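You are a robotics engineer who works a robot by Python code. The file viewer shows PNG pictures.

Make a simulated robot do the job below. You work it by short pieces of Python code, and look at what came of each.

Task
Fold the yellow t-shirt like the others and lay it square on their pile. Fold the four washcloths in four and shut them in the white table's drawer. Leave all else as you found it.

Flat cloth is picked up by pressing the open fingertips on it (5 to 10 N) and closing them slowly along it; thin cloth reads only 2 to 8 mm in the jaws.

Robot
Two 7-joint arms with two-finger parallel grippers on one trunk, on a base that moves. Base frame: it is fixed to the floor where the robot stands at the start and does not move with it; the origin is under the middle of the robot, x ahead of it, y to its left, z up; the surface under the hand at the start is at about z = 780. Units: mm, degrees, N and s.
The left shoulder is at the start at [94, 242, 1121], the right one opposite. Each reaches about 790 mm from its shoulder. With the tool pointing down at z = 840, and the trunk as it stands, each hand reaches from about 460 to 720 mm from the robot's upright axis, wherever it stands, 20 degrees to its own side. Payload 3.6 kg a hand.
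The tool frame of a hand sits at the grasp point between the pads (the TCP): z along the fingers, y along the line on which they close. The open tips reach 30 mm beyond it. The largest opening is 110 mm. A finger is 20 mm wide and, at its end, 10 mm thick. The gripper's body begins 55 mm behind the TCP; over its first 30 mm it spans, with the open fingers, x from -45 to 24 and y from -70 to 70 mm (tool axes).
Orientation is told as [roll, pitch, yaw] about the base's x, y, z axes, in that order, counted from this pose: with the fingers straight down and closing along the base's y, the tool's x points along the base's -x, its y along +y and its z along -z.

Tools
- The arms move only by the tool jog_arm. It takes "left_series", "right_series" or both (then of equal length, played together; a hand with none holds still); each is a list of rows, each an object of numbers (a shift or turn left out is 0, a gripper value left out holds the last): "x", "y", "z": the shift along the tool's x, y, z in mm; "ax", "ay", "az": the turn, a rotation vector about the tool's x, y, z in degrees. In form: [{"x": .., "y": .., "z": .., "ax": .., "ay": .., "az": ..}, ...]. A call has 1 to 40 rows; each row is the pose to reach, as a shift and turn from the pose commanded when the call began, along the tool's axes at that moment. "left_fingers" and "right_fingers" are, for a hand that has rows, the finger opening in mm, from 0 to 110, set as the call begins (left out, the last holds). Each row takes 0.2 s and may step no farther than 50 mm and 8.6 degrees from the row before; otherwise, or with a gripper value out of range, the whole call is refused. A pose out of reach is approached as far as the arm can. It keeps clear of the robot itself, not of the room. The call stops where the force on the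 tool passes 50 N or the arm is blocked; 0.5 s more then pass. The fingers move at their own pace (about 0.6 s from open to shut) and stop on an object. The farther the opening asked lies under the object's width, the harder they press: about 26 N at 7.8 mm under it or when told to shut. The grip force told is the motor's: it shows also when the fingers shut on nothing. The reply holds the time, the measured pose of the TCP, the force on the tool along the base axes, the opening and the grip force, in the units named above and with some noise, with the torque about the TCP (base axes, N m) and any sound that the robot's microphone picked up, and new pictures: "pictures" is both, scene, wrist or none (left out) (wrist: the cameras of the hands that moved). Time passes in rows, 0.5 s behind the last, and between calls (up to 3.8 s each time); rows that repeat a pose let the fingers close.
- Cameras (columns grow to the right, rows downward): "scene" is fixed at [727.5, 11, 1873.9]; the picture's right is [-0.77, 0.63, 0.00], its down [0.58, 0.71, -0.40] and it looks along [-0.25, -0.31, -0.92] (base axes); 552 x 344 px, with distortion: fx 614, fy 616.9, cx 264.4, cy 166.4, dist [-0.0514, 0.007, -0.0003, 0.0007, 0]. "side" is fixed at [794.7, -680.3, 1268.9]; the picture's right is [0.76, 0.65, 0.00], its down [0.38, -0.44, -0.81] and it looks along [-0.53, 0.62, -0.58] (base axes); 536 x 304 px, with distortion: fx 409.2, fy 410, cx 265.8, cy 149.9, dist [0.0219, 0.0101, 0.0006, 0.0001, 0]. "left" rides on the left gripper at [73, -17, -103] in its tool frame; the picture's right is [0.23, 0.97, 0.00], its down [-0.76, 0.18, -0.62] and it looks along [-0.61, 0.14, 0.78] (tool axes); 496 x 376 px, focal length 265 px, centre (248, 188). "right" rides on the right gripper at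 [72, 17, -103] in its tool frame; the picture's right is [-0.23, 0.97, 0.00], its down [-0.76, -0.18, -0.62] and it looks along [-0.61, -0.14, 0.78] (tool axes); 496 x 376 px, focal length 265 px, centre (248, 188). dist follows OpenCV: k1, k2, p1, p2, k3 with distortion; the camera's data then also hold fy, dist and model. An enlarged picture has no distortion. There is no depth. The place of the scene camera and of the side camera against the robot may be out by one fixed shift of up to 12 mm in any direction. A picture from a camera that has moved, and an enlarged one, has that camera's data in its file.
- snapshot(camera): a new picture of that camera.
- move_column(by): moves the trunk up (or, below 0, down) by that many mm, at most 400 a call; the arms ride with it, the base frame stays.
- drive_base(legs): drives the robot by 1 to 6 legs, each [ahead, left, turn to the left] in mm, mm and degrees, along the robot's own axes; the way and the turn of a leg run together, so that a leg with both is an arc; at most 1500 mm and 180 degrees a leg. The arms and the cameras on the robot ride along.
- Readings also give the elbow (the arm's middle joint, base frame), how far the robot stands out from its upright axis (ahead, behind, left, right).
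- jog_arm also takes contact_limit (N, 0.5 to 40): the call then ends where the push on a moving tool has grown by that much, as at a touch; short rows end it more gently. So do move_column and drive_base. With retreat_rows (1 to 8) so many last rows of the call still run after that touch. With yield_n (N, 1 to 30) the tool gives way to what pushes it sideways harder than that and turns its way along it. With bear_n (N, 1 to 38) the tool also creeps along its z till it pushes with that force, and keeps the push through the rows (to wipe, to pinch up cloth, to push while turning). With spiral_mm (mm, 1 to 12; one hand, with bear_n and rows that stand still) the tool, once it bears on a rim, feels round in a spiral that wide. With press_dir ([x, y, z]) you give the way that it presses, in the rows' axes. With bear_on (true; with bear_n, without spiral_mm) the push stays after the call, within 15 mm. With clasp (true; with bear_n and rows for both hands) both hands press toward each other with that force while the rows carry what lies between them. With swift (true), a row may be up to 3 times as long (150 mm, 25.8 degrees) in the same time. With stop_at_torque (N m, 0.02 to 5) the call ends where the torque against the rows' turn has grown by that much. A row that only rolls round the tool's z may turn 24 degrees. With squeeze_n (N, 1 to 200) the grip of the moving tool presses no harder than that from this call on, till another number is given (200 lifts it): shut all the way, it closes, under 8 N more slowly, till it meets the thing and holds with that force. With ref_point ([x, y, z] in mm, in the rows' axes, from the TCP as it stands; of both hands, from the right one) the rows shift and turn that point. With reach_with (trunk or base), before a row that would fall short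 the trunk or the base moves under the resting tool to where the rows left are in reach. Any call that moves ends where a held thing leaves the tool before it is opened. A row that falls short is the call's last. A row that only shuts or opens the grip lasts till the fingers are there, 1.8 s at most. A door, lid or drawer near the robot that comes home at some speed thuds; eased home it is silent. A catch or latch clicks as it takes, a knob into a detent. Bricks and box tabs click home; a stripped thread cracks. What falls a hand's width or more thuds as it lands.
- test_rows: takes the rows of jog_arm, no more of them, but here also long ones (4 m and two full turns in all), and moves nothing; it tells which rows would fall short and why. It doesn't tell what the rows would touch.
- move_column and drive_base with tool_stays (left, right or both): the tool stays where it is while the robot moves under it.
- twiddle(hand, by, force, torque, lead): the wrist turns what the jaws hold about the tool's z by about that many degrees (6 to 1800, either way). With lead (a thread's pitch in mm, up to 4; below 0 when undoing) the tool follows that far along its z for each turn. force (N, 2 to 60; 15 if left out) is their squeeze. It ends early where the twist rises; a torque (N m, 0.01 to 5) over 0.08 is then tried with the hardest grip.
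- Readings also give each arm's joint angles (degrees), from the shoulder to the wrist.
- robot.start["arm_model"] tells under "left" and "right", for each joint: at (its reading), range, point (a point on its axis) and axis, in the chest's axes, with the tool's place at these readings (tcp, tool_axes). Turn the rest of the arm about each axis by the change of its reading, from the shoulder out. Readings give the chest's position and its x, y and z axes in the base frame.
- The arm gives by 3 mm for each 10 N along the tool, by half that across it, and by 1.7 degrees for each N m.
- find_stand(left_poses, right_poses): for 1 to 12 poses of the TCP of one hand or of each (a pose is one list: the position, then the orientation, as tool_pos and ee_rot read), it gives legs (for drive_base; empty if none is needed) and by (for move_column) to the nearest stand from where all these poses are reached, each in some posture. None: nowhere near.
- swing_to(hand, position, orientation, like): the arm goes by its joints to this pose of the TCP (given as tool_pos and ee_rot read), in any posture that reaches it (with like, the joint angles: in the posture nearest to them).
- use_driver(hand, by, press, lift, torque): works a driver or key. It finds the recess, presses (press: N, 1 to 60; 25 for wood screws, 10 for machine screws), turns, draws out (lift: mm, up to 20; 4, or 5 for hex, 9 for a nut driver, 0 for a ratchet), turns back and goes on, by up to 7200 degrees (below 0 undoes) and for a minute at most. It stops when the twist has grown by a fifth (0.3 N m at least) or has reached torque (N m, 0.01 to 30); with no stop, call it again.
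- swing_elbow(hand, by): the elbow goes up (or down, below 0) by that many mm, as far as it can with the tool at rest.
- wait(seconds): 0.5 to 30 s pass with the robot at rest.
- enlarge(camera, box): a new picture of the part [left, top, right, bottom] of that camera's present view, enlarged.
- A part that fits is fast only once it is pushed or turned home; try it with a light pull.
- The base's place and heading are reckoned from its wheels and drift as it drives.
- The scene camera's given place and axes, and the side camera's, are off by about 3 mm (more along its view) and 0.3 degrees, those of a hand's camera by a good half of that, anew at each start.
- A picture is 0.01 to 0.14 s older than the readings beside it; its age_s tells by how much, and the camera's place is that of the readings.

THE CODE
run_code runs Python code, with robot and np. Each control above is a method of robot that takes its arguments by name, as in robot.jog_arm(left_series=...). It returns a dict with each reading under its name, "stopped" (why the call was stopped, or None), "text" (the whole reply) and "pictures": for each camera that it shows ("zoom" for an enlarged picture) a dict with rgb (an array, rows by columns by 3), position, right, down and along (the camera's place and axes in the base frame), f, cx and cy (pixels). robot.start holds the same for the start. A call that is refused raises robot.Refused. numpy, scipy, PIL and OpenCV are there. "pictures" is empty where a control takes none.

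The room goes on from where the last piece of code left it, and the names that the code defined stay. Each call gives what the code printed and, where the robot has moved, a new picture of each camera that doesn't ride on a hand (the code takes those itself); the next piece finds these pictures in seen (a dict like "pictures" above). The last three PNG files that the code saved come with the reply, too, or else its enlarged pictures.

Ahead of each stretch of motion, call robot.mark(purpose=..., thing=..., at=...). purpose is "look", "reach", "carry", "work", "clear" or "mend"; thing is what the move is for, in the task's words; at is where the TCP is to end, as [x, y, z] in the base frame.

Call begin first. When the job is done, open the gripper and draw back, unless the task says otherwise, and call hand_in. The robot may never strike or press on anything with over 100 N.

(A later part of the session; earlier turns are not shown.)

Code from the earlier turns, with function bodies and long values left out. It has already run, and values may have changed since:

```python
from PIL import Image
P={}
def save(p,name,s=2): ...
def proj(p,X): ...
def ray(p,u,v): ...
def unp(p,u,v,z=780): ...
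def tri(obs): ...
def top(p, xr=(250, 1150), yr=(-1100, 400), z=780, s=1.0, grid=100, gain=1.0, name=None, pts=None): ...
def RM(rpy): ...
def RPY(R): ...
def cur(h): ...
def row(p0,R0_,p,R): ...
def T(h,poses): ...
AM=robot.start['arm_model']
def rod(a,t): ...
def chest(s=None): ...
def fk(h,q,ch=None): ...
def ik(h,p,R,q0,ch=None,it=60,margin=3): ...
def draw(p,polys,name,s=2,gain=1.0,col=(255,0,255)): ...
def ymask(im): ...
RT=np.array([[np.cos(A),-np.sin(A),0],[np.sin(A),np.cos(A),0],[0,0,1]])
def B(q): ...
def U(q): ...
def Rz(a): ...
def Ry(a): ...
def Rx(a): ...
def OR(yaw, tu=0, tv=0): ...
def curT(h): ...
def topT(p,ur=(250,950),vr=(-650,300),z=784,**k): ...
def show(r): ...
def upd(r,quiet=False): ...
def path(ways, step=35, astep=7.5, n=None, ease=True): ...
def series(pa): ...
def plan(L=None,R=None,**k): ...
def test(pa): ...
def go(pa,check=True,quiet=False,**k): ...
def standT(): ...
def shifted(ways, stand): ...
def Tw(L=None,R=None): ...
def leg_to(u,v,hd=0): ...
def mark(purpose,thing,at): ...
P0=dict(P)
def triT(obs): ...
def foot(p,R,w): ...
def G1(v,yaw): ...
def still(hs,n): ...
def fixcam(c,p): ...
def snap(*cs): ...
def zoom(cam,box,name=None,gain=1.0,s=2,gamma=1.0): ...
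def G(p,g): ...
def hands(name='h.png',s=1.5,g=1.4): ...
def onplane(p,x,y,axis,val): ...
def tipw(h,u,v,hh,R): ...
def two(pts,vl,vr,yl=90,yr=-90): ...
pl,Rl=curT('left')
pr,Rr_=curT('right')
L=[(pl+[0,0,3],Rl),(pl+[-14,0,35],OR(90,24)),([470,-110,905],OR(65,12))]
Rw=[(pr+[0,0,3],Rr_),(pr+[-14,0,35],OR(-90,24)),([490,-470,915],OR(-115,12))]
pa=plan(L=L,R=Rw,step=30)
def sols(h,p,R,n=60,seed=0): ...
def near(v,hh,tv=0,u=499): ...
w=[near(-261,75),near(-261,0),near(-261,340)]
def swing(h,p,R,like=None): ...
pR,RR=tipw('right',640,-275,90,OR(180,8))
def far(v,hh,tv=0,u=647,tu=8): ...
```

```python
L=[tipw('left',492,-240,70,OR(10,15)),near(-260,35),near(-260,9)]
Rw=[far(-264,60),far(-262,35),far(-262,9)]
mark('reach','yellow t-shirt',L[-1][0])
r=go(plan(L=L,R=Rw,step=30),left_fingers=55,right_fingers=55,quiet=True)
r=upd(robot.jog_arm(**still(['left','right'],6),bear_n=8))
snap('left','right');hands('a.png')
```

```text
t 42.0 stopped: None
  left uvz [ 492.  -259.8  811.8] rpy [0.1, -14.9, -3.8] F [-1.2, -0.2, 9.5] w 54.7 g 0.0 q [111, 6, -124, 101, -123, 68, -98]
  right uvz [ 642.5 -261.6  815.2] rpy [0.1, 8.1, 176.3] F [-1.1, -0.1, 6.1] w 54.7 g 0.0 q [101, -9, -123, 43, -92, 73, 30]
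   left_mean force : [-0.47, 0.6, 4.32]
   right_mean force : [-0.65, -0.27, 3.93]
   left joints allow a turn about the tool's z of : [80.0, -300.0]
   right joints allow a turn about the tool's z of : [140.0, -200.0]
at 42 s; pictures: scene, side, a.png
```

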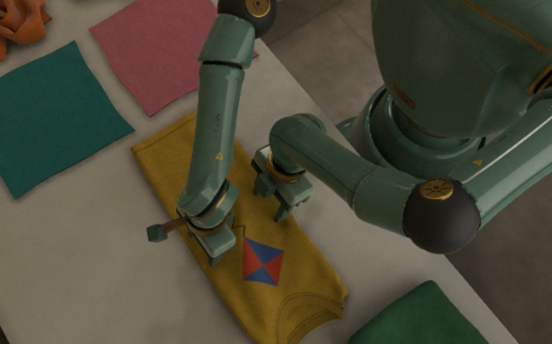

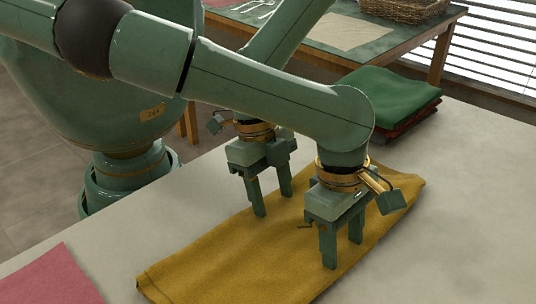

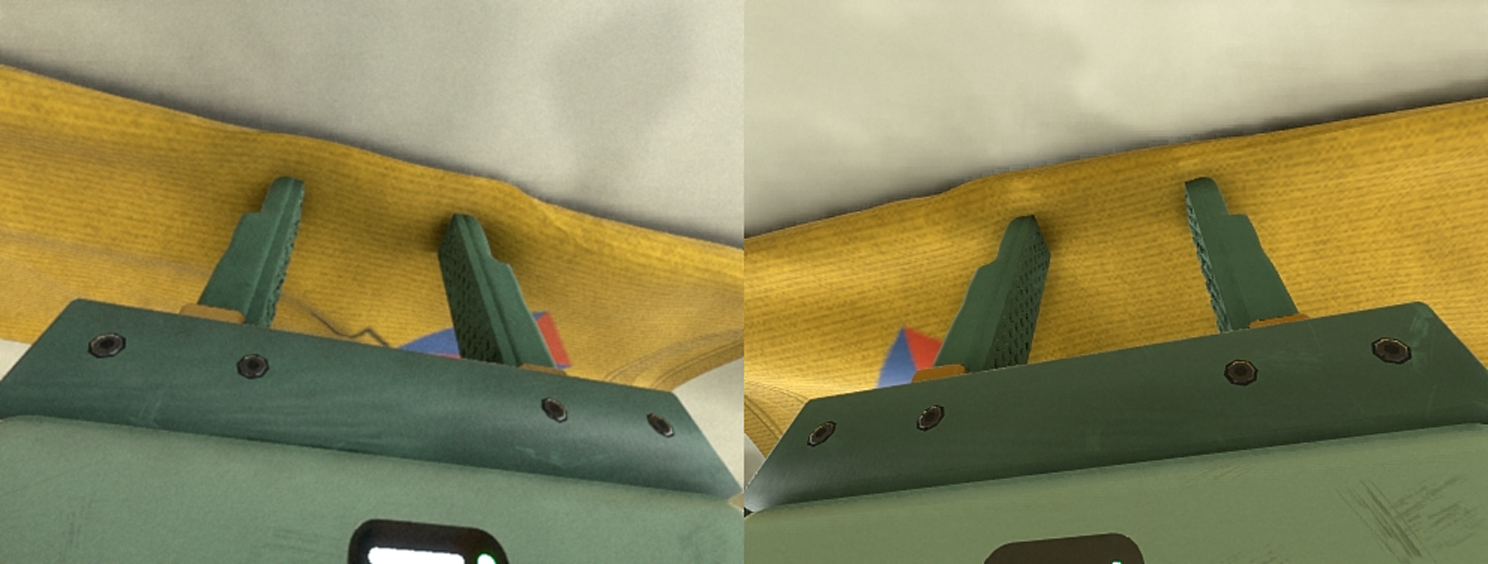

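```python
mark('work','yellow t-shirt',curT('left')[0])
r=upd(robot.jog_arm(**still(['left','right'],6),bear_n=8,left_fingers=0,right_fingers=0,squeeze_n=20))
snap('left','right','side');hands('a.png');z=zoom('side',[200,160,420,300],'b.png',1.3)
```

```text
t 45.2 stopped: None
  left uvz [ 492.4 -259.7  812. ] rpy [-0.2, -14.9, -3.5] F [0.3, 1.2, 8.5] w 5.8 g 24.1 q [111, 6, -124, 101, -123, 67, -97]
  right uvz [ 643.2 -262.1  815. ] rpy [0.1, 8.0, 176.4] F [-1.7, -0.2, 8.2] w 5.8 g 24.5 q [101, -9, -123, 43, -92, 73, 29]
   left_mean force : [0.3, 1.17, 8.2]
   right_mean force : [-1.55, -0.26, 7.83]
   left joints allow a turn about the tool's z of : [80.0, -300.0]
   right joints allow a turn about the tool's z of : [140.0, -200.0]
at 46 s; pictures: scene, side, a.png, b.png
```

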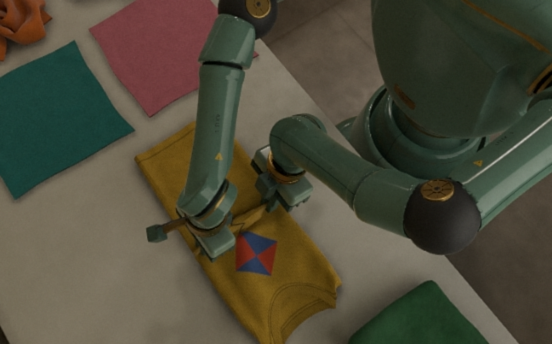

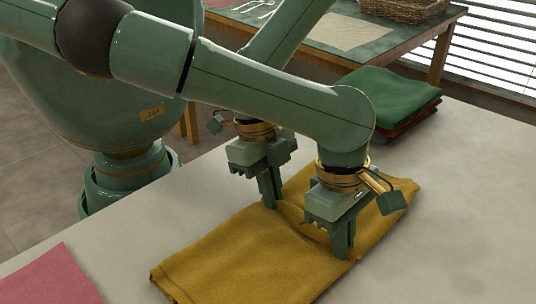

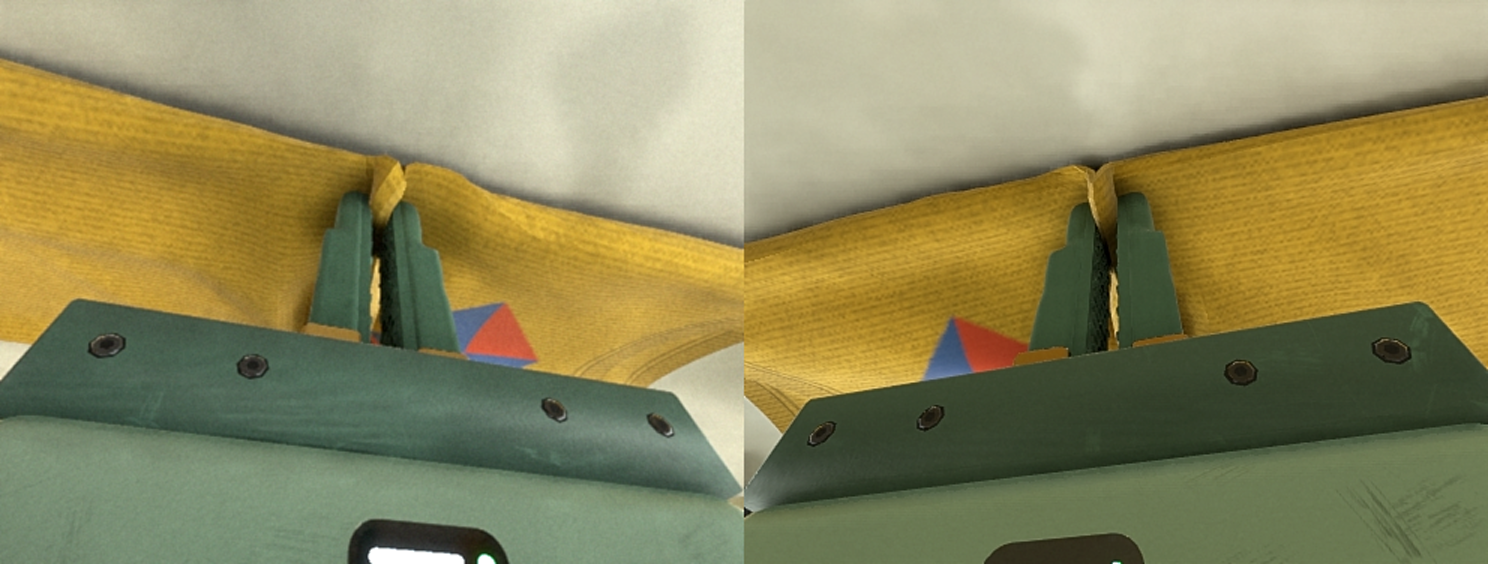

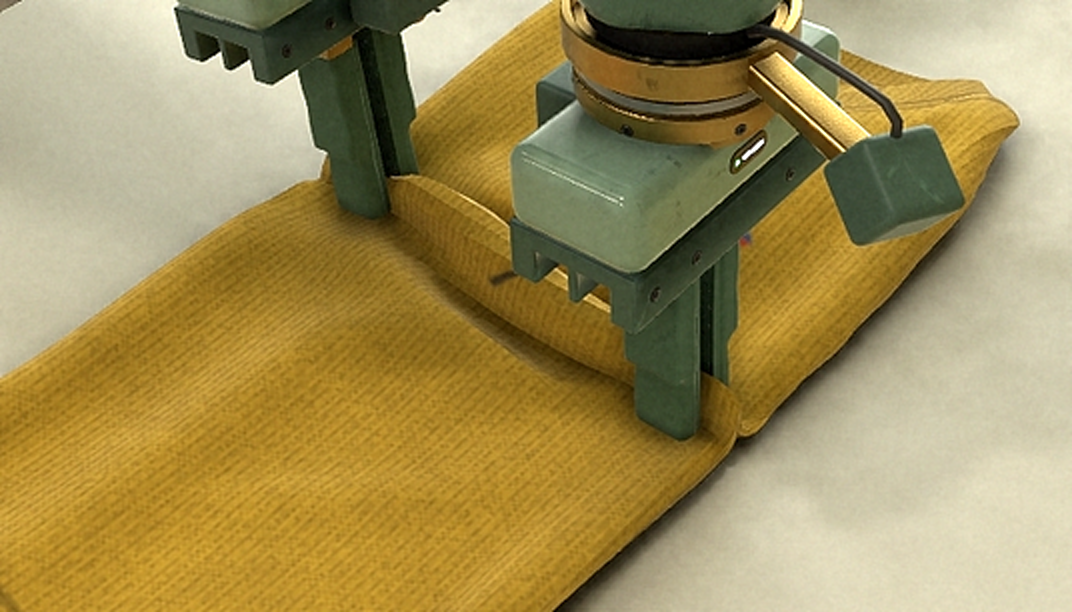

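```python
L=[near(-260,90,0,500),near(-250,315,0,470)]
Rw=[far(-262,90,0,647.5),far(-250,315,0,618)]
mark('carry','yellow t-shirt',L[-1][0])
r=go(plan(L=L,R=Rw,step=20),squeeze_n=200)
snap('left','right','side','scene');hands('a.png');save(G(P['side'],1.3),'b.png');save(G(P['scene'],1.6),'c.png')
s0=fixcam('side',P0['side'])
for nm,x,y,zz in [('green table leg',655,240,0),('leg2',683,256,0),('its corner',907,161,750),('brown leg',183,163,0),('brown leg2',485,362,0)]: print(nm,U(unp(s0,x/2.5,y/2.5,zz)).round())
```

```text
t 49.8 stopped: None
  left uvz [ 462.6 -250.7 1119.3] rpy [0.2, -15.0, -3.4] F [0.3, 0.1, -0.7] w 5.8 g 24.3 q [146, 15, -104, 103, -93, 94, -126]
  right uvz [ 612.8 -249.3 1123. ] rpy [-0.1, 7.9, 176.6] F [-0.3, 0.2, -0.6] w 5.8 g 24.3 q [134, -8, -117, 45, -86, 106, 12]
   left joints allow a turn about the tool's z of : [40.0, -300.0]
   right joints allow a turn about the tool's z of : [160.0, -180.0]
green table leg [-807. 1034.    0.]
leg2 [-697. 1023.    0.]
its corner [252. 396. 750.]
brown leg [-2132.   404.     0.]
brown leg2 [-685.  389.    0.]
at 50 s; pictures: scene, side, a.png, b.png, c.png
```

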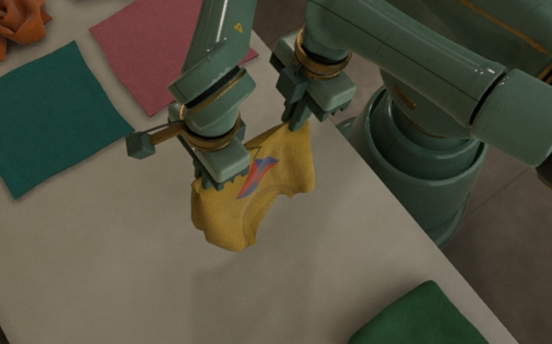

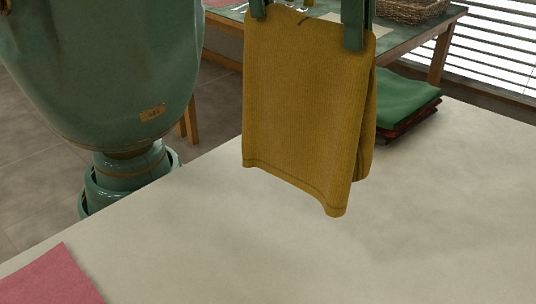

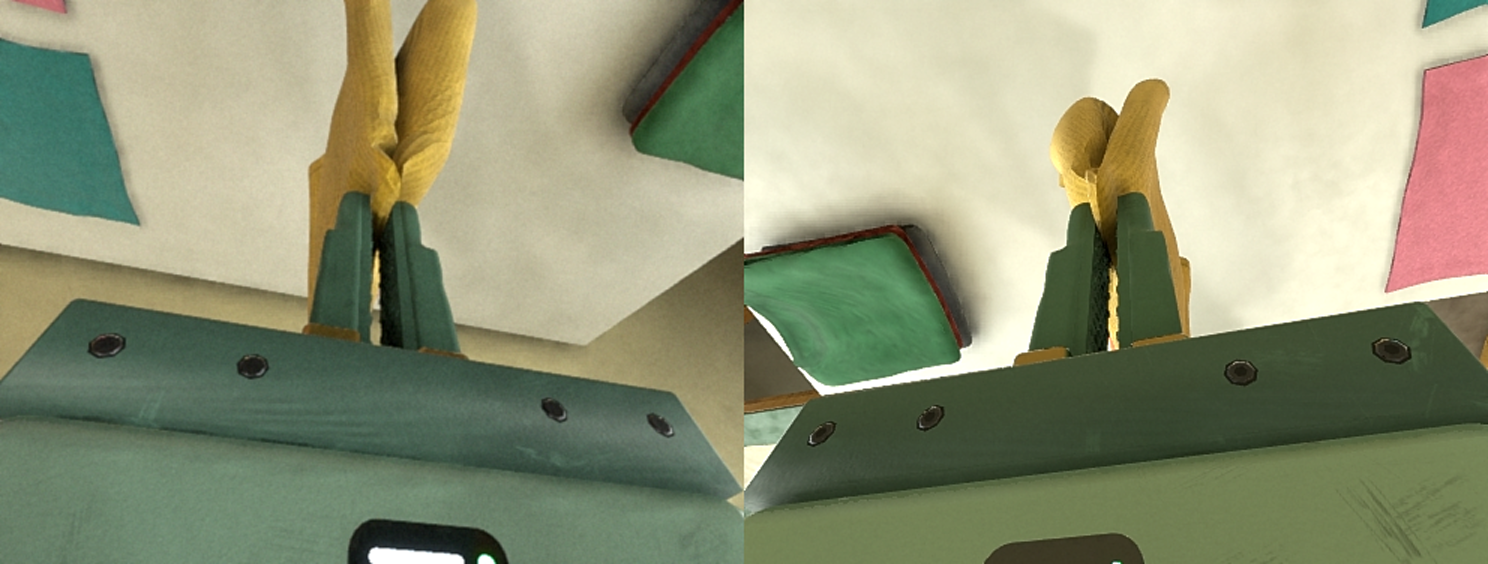

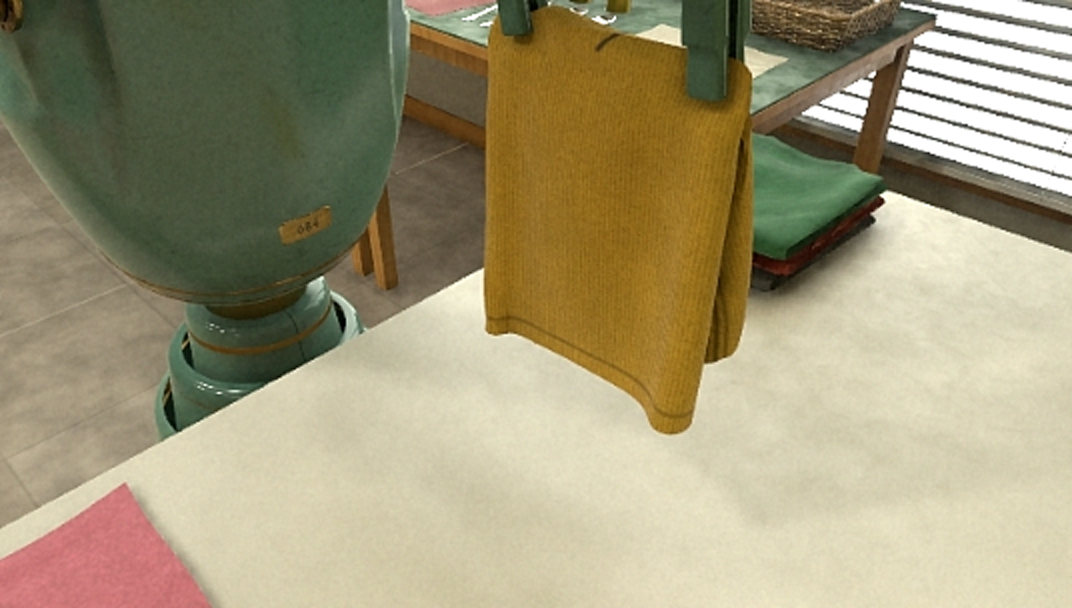

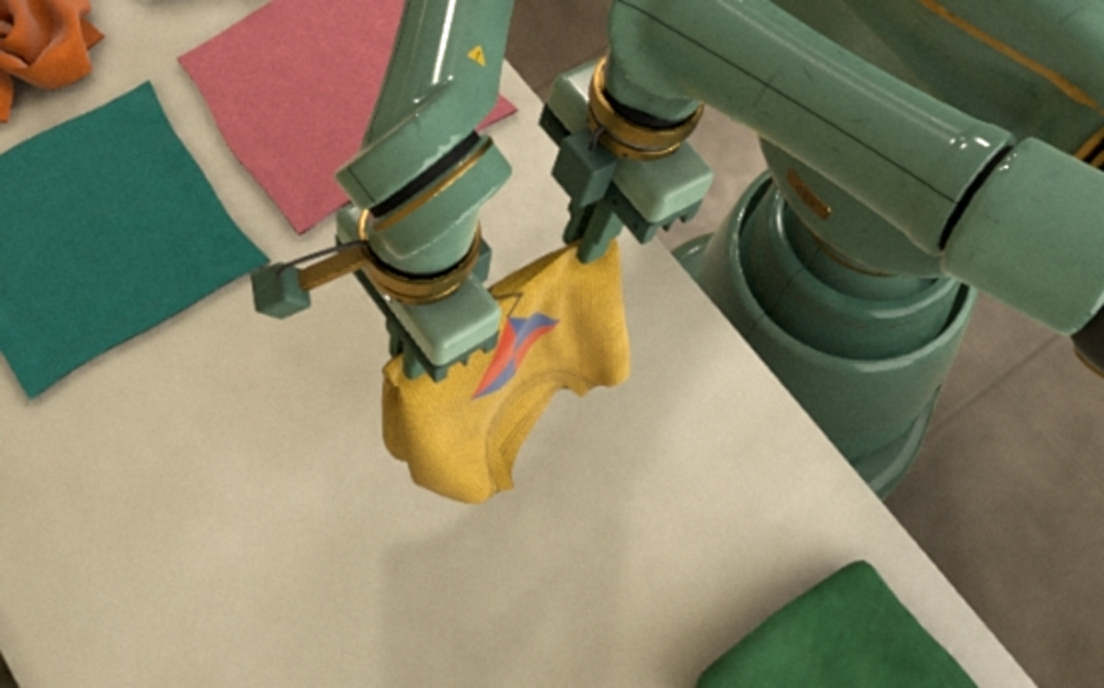

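```python
s0=fixcam('side',P0['side']);c1=P['scene']
a=topT(s0,(320,600),(-30,300),z=832,s=2,grid=50,gain=1.3)
b=topT(P['right'],(320,600),(-30,300),z=832,s=2,grid=50,gain=1.0)
c=topT(c1,(320,600),(-30,300),z=832,s=2,grid=50,gain=2)
d=topT(P0['left'],(320,600),(-30,300),z=832,s=2,grid=50,gain=1.5)
Image.fromarray(np.vstack([np.hstack([a,b]),np.hstack([c,d])])).save('a.png')
sd=P['side']
print('hem near corner',onplane(sd,488/2,333/2,0,448),'hem far',onplane(sd,672/2,434/2,0,630))
print('collar far tip',onplane(P['scene'],512/2,488/2,0,600))
st=(-50,10,0)
wl=shifted([near(250,310,0,383),near(150,195,15,383),near(45,75,30,383),near(10,140,25,383)],st)
wr=shifted([far(250,310,0,531),far(150,195,15,531),far(45,75,30,531),far(10,140,25,531)],st)
print(Tw(wl,wr))
```

```text
hem near corner [ 448.  -278.8  846. ] hem far [ 630.  -273.8  853. ]
collar far tip [ 600.  -159.2 1013.4]
right hand would fall short: row 1, 2 (row 1: joint 2 at its end (1 is at the shoulder); short by 156.0 mm and 0.0 degrees; another posture of the arm reaches the last pose; with reach_with the robot looks for a place from which the rows are in reach)
at 51 s; pictures: scene, side, a.png
```

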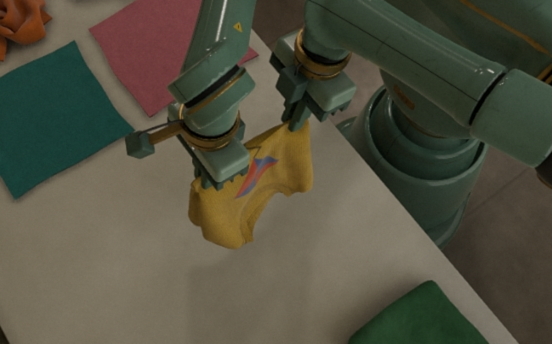

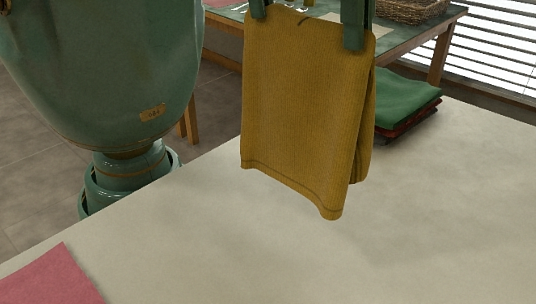

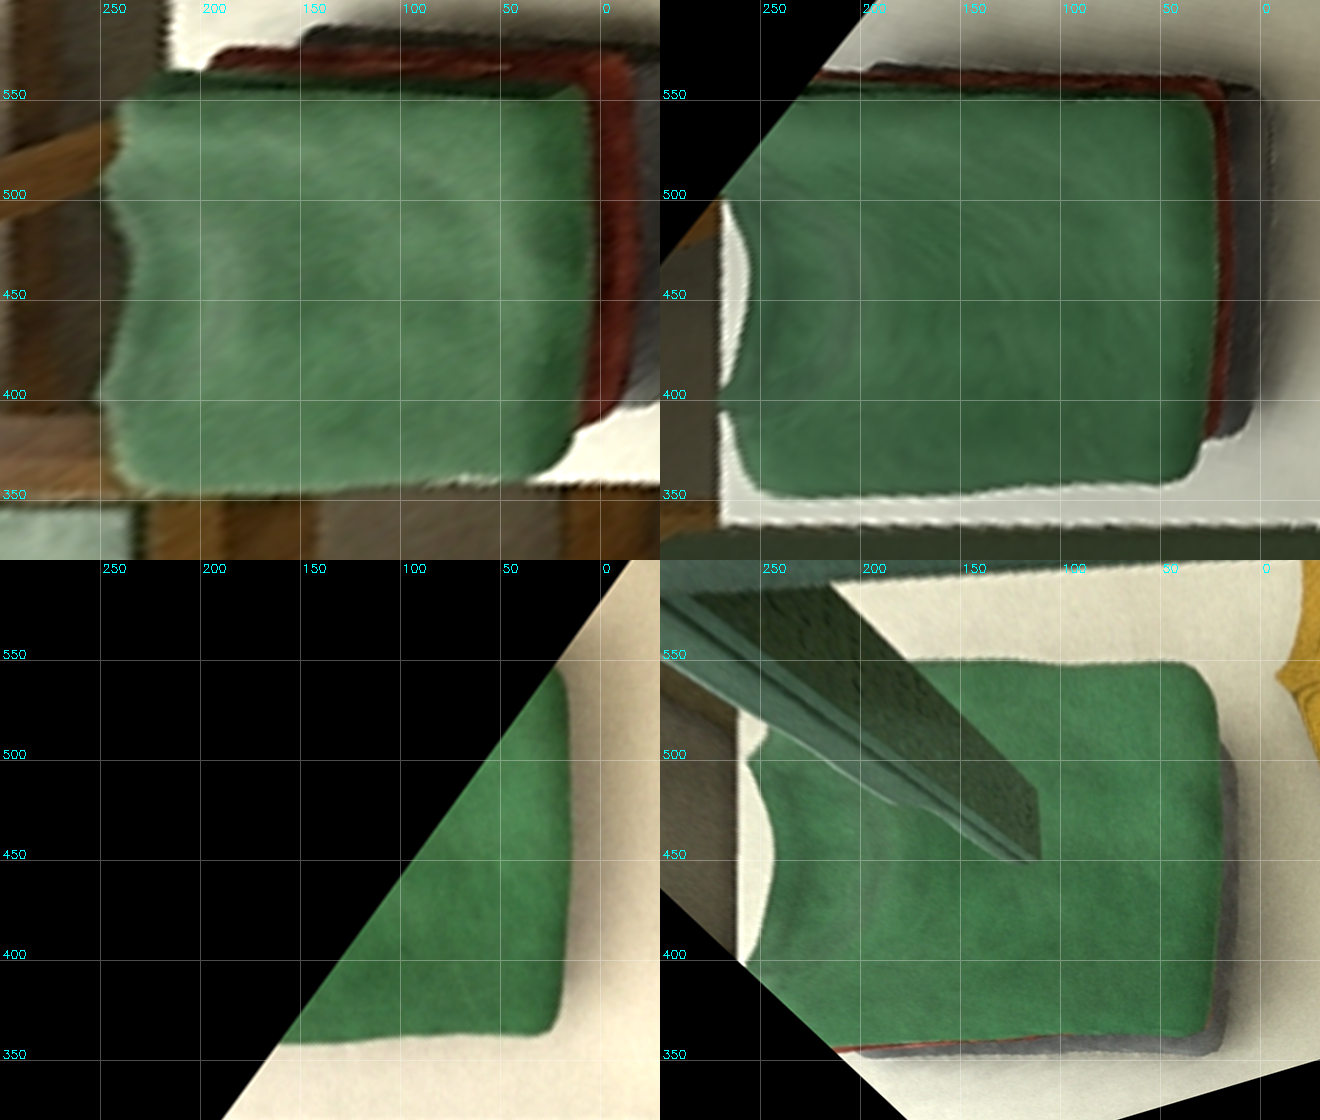

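```python
snap('side','scene','left','right')
for st,t0 in [((-50,10,0),30),((-30,10,0),30),((-30,0,10),15),((-30,-10,15),15),((-40,-20,20),10),((-40,10,10),20)]:
    wl=shifted([near(270,315,t0,383),near(150,185,25,383),near(45,72,30,383),near(10,140,25,383)],st)
    wr=shifted([far(270,315,t0,531),far(150,185,25,531),far(45,72,30,531),far(10,140,25,531)],st)
    print(st,t0,Tw(wl,wr)[:200])
z=zoom('side',[220,130,400,240],'a.png',1.5);z2=zoom('scene',[170,150,330,265],'b.png',2)
```

```text
(-50, 10, 0) 30 right hand would fall short: row 1 (row 1: joint 2 at its end (1 is at the shoulder); short by 79.0 mm and 10.0 degrees; another posture of the arm reaches the last pose; with reach_with the robot loo
(-30, 10, 0) 30 right hand would fall short: row 1 (row 1: joint 2 at its end (1 is at the shoulder); short by 46.0 mm and 6.0 degrees; another posture of the arm reaches the last pose; with reach_with the robot look
(-30, 0, 10) 15 right hand would fall short: row 1 (row 1: joint 2 at its end (1 is at the shoulder); short by 35.0 mm and 4.0 degrees; another posture of the arm reaches the last pose; with reach_with the robot look
(-30, -10, 15) 15 every row is in reach
(-40, -20, 20) 10 every row is in reach
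(-40, 10, 10) 20 every row is in reach
at 51 s; pictures: scene, side, a.png, b.png
```

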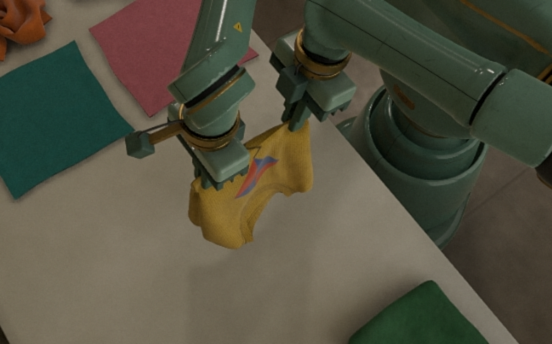

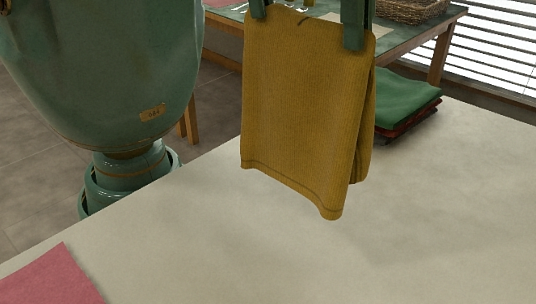

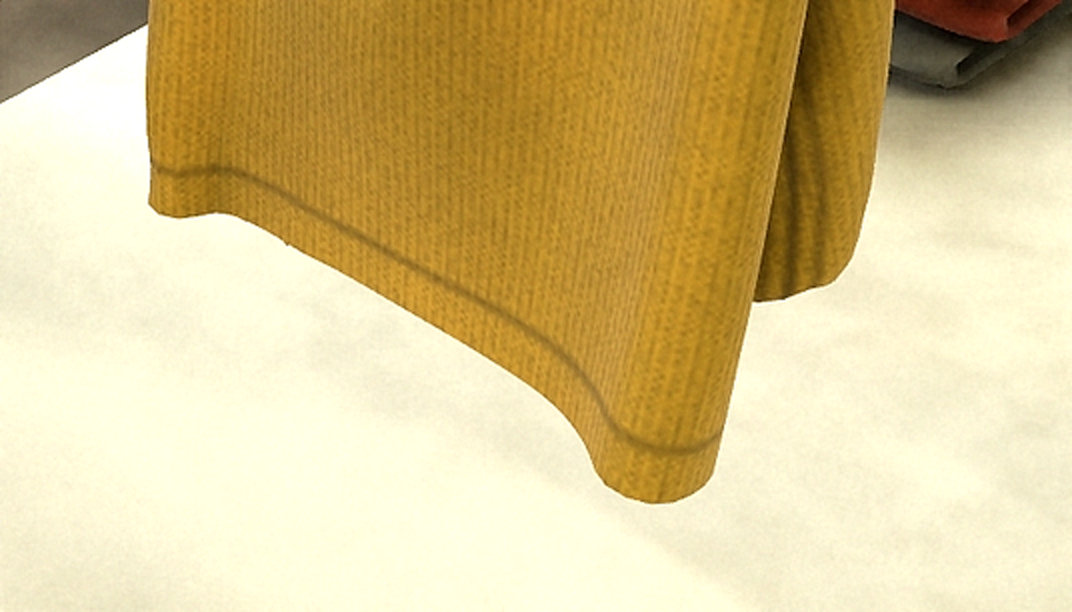

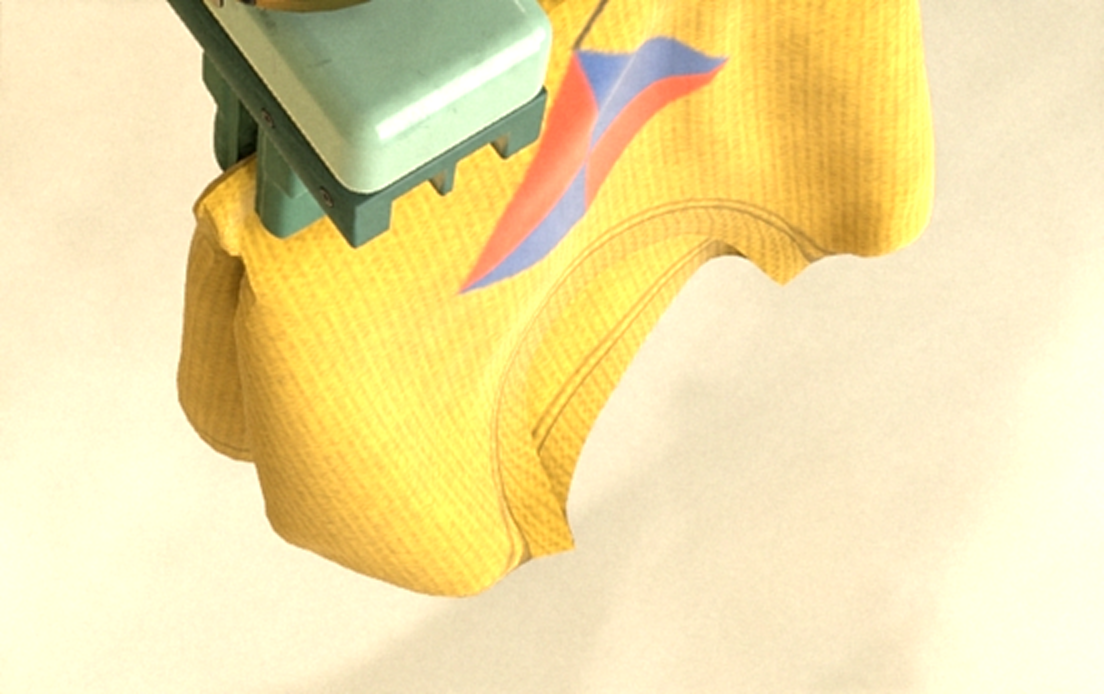

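```python
print('hem far',triT([(z,660/2,500/2),(z2,222/2,452/2)]),'shoulder far',triT([(z,835/2,280/2),(z2,440/2,594/2)]))
lg=leg_to(-35,-10,17);print(lg)
mark('carry','yellow t-shirt',near(280,315,15,383)[0])
r=upd(robot.drive_base(legs=[lg]));print(standT())
snap('left','right','side');hands('a.png');save(G(P['side'],1.3),'b.png')
```

```text
hem far (array([ 637.1, -286.6,  859.2]), array([4.3, 4.3])) shoulder far (array([ 621.8, -207.5,  877.9]), array([5.5, 5.5]))
[-8.721127372470146, 266.06016842760283, 17.25]
t 53.6 stopped: None
  left uvz [ 388.9  141.1 1119.1] rpy [0.3, -15.0, 13.7] F [0.4, 0.1, -0.1] w 5.8 g 23.6 q [146, 15, -104, 103, -93, 94, -126]
  right uvz [ 531.6  185.8 1123. ] rpy [0.0, 8.2, -166.4] F [-0.1, 0.0, -0.5] w 5.8 g 24.5 q [134, -8, -117, 46, -86, 106, 13]
(array([-37.37378894,  -6.42649984,   0.        ]), np.float64(17.05))
at 54 s; pictures: scene, side, a.png, b.png
```

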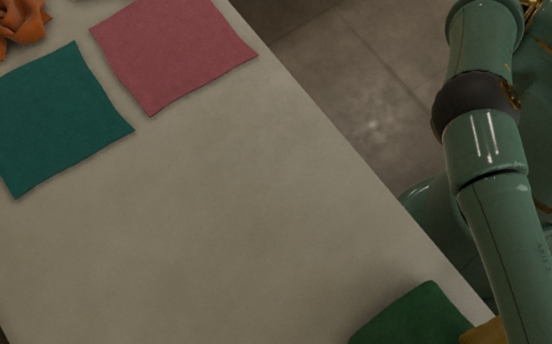

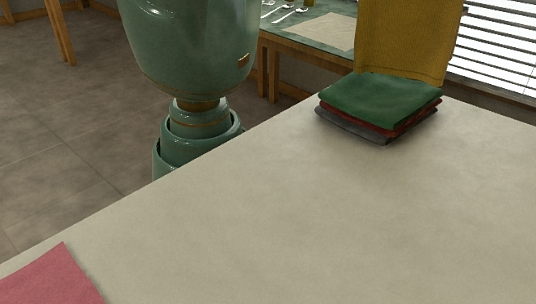

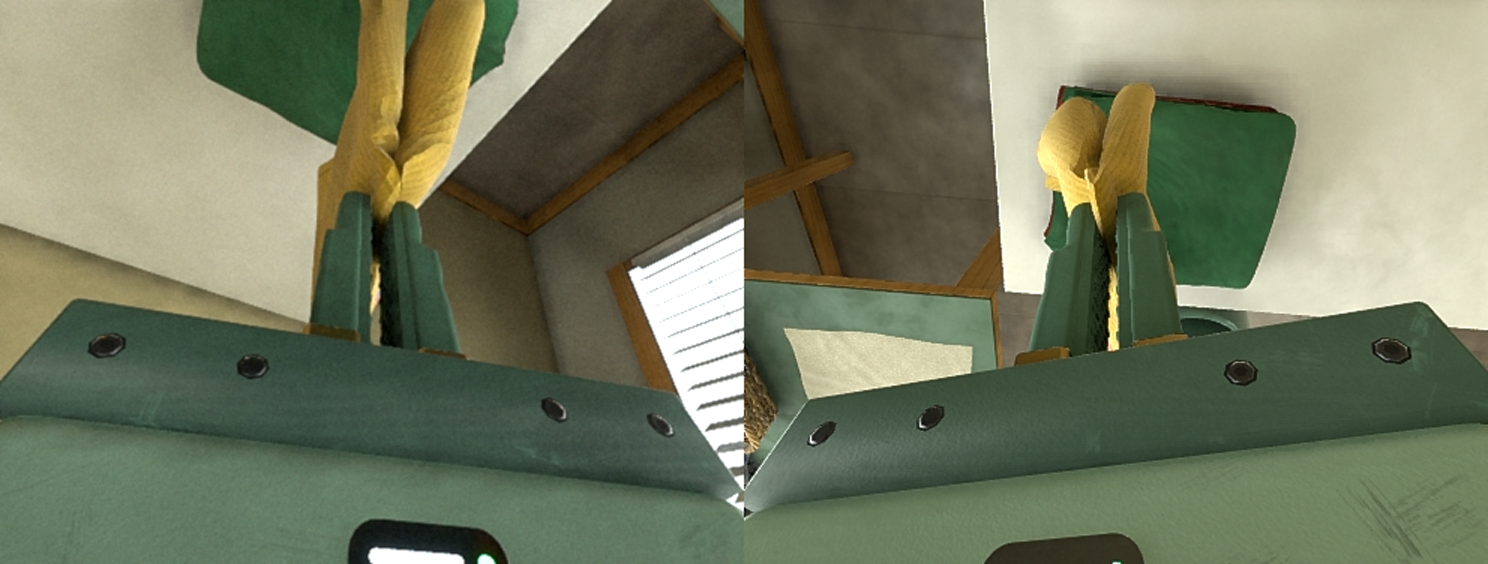

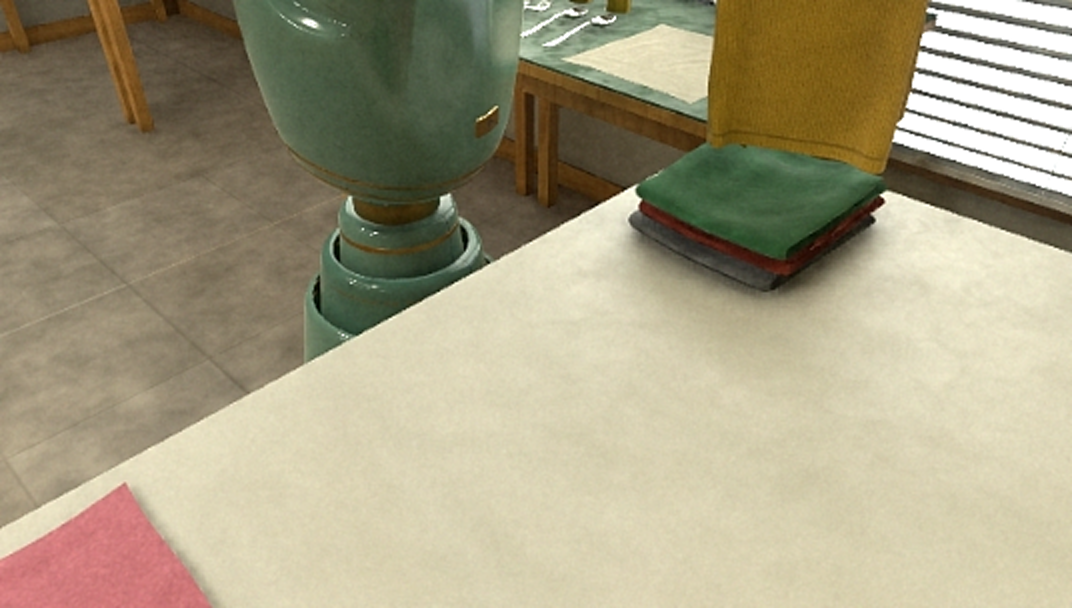

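```python
snap('left','right')
a=topT(P['left'],(320,600),(-30,300),z=832,s=2,grid=50,gain=1.8)
b=topT(P['right'],(320,600),(-30,300),z=832,s=2,grid=50,gain=1.5)
Image.fromarray(np.hstack([a,b])).save('a.png')
```

```text
at 55 s; pictures: a.png
```

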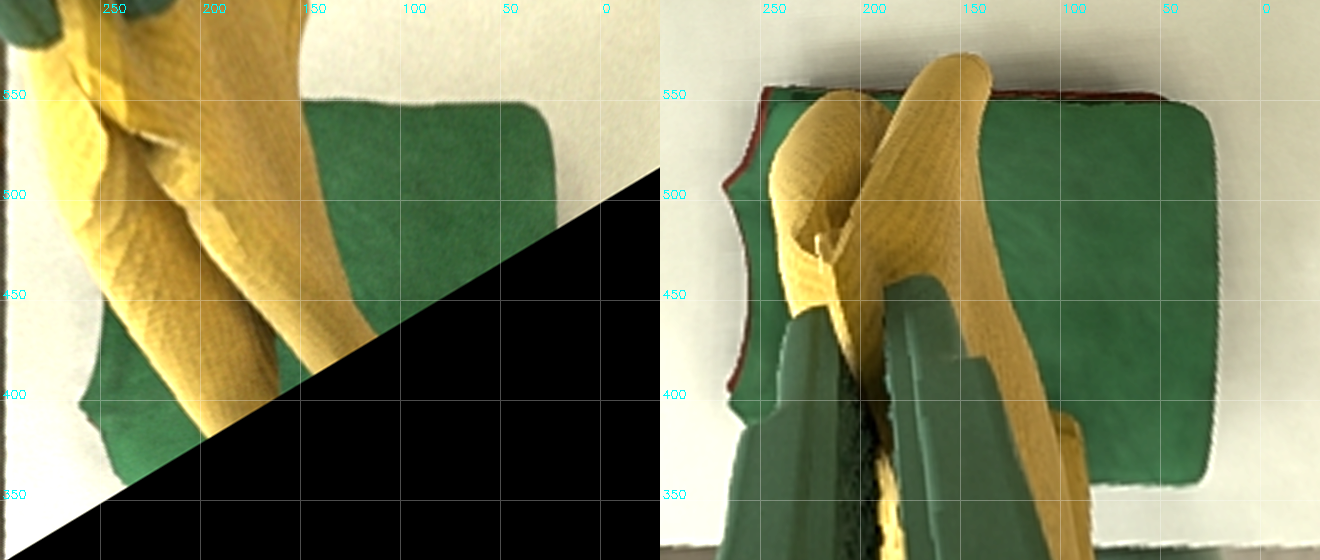

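```python
pts=[(292,310,15),(276,280,17),(180,192,24),(72,95,30)]
L=[near(v,hh,t,381) for v,hh,t in pts];Rw=[far(v,hh,t,529) for v,hh,t in pts]
pa=plan(L=L,R=Rw,step=16,astep=3.5);print(len(pa['left']))
mark('carry','yellow t-shirt',L[-1][0])
r=go(pa)
snap('left','right','side','scene');hands('a.png');z=zoom('side',[280,20,480,160],'b.png',1.5)
a=topT(P['left'],(320,600),(-30,300),z=845,s=2,grid=50,gain=1.8)
b=topT(P['right'],(320,600),(-30,300),z=845,s=2,grid=50,gain=1.5)
Image.fromarray(np.hstack([a,b])).save('c.png')
```

```text
30
Traceback (most recent call last):
  File "code37", line 6, in <module>
    r=go(pa)
  File "code11", line 66, in go
    if 'every row is in reach' not in t: raise RuntimeError(t)
                                         ^^^^^^^^^^^^^^^^^^^^^
RuntimeError: right hand would fall short: row 4, 5, 6, 7, 8, 9, 10 (row 4: joint 2 at its end (1 is at the shoulder); short by 15.0 mm and 2.0 degrees; another posture of the arm reaches the last pose; with reach_with the robot looks for a place from which the rows are in reach)
at 55 s; pictures: scene, side
```

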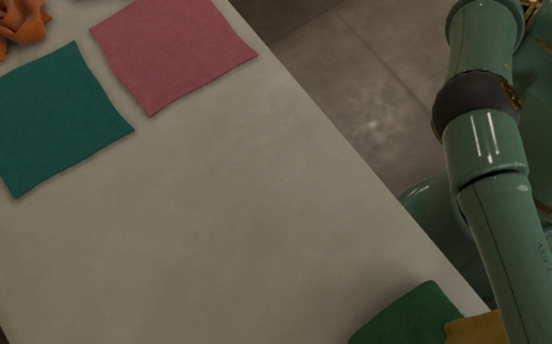

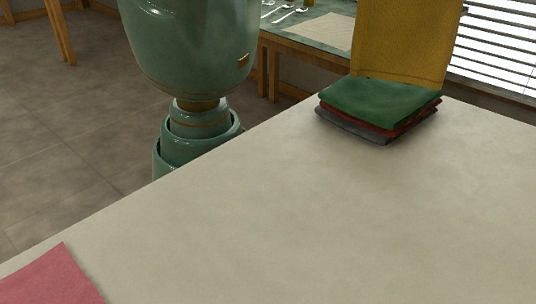

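```python
pts=[(284,310,25),(270,281,26),(178,192,28),(72,95,30)]
L=[near(v,hh,t,381) for v,hh,t in pts];Rw=[far(v,hh,t,529) for v,hh,t in pts]
pa=plan(L=L,R=Rw,step=16,astep=3.5);print(len(pa['left']))
mark('carry','yellow t-shirt',L[-1][0])
r=go(pa)
snap('left','right','side','scene');hands('a.png');z=zoom('side',[280,20,480,160],'b.png',1.5)
a=topT(P['left'],(320,600),(-30,300),z=845,s=2,grid=50,gain=1.8)
b=topT(P['right'],(320,600),(-30,300),z=845,s=2,grid=50,gain=1.5)
Image.fromarray(np.hstack([a,b])).save('c.png')
```

```text
29
t 61.0 stopped: None
  left uvz [373.2  57.5 898.6] rpy [30.7, -13.2, -11.2] F [0.1, 0.0, -0.1] w 5.8 g 23.5 q [124, -20, -118, 96, -118, 102, -123]
  right uvz [524.9  57.7 902.5] rpy [-30.2, 7.2, 172.6] F [0.0, 0.2, -0.6] w 5.8 g 24.4 q [115, 37, -118, 104, -101, 44, 74]
   left joints allow a turn about the tool's z of : [50.0, -320.0]
   right joints allow a turn about the tool's z of : [100.0, -240.0]
at 61 s; pictures: scene, side, a.png, b.png, c.png
```

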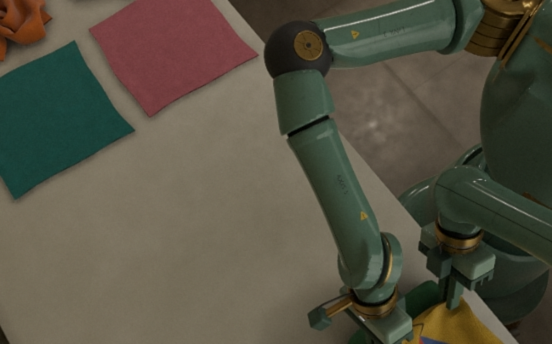

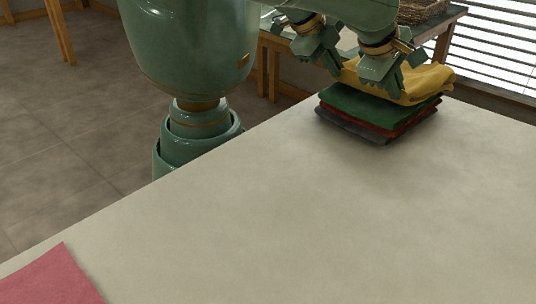

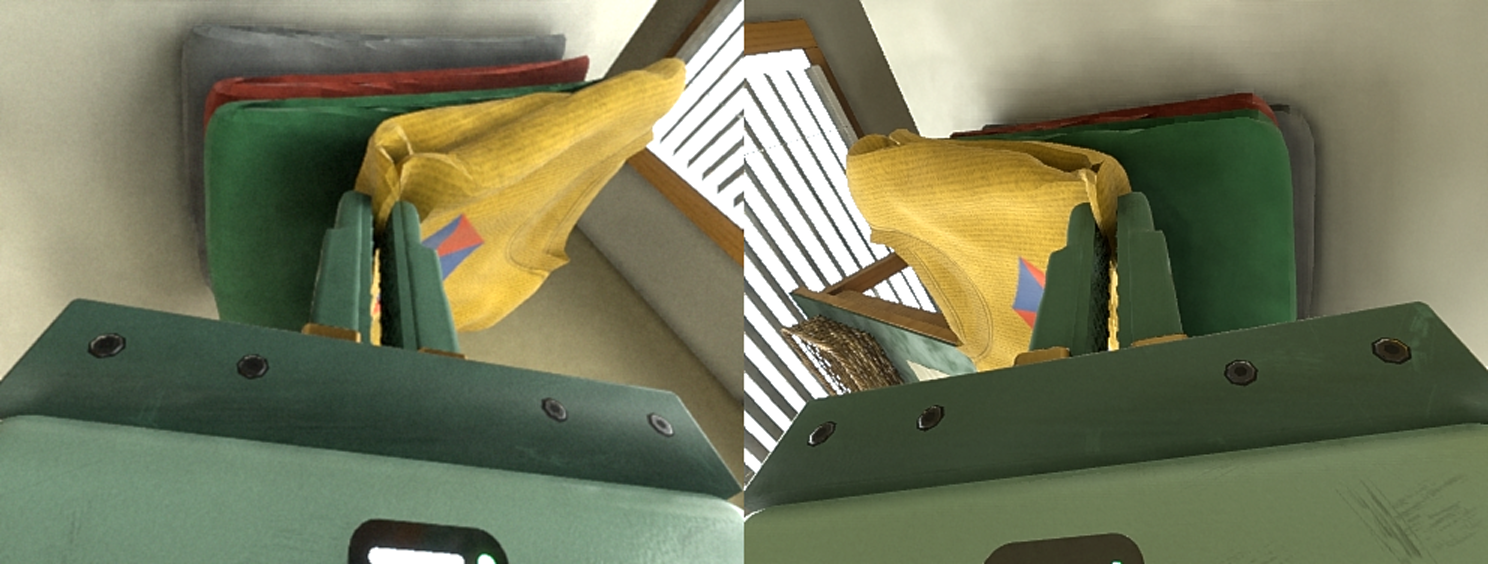

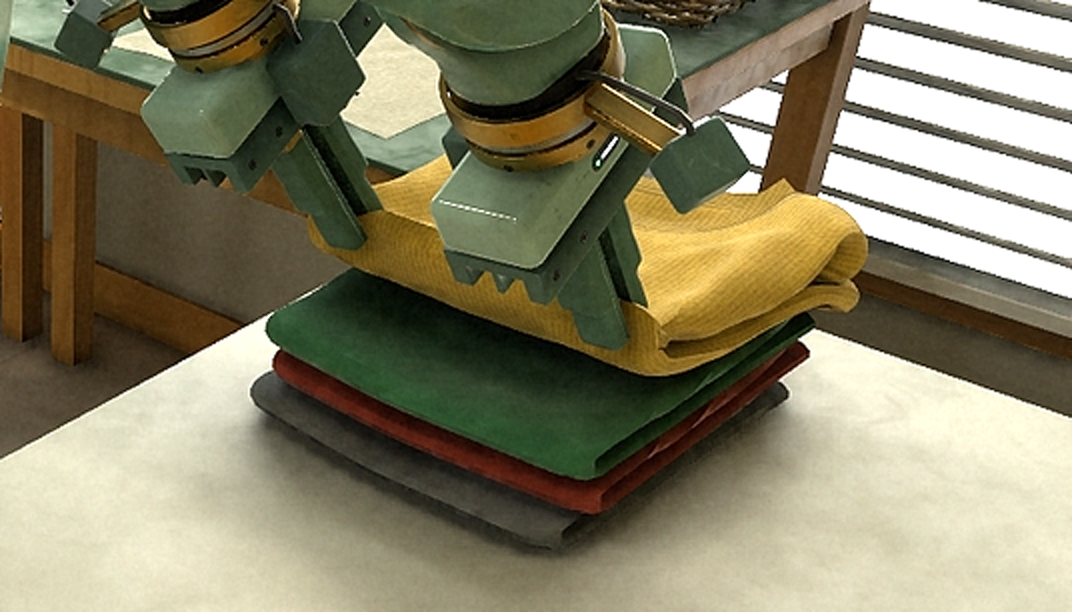

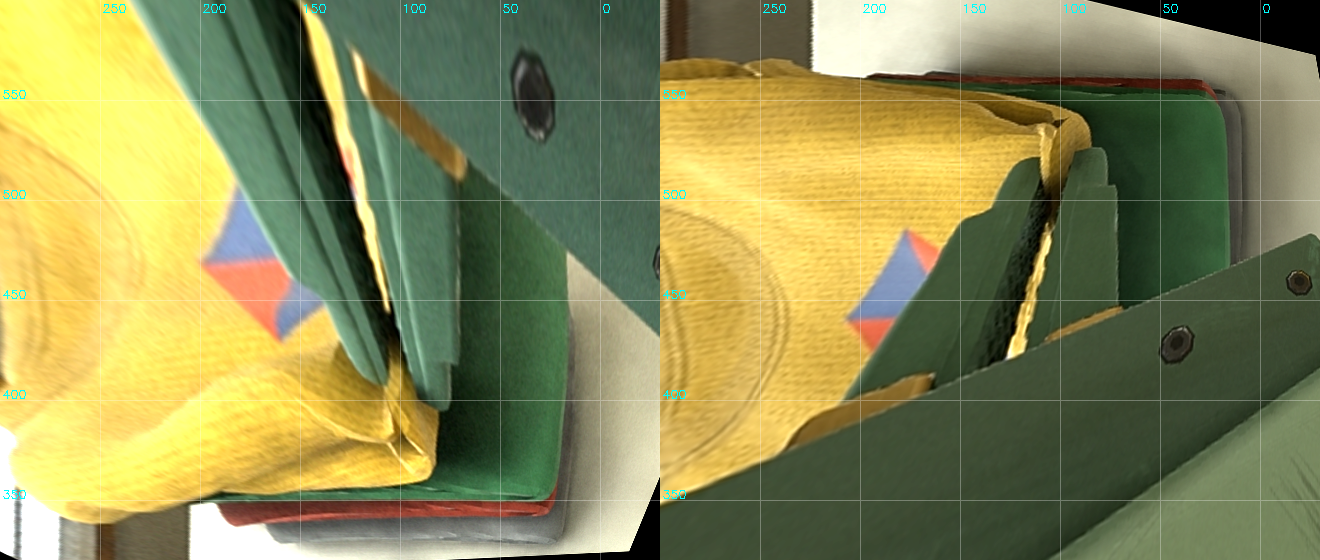

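```python
for tl in (30,25,20,15):
    L=[near(39,72,tl,381)];Rw=[far(39,72,30,529)]
    pa=plan(L=L,R=Rw,step=9,astep=3.5);t=test(pa);print(tl,t[:150])
    if 'every' in t:break
mark('carry','yellow t-shirt',L[-1][0])
r=go(pa)
snap('left','right','side','scene');hands('a.png');z=zoom('side',[280,20,480,160],'b.png',1.5)
```

```text
30 every row is in reach
t 62.8 stopped: None
  left uvz [372.9  25.5 876. ] rpy [31.2, -12.8, -11.2] F [0.3, 2.5, 4.0] w 6.1 g 24.0 q [114, -24, -115, 88, -128, 111, -128]
  right uvz [523.9  24.7 881. ] rpy [-30.5, 6.8, 172.2] F [0.2, 1.3, 1.2] w 5.8 g 24.3 q [113, 43, -119, 107, -103, 42, 73]
   left joints allow a turn about the tool's z of : [40.0, -320.0]
   right joints allow a turn about the tool's z of : [110.0, -240.0]
at 63 s; pictures: scene, side, a.png, b.png
```

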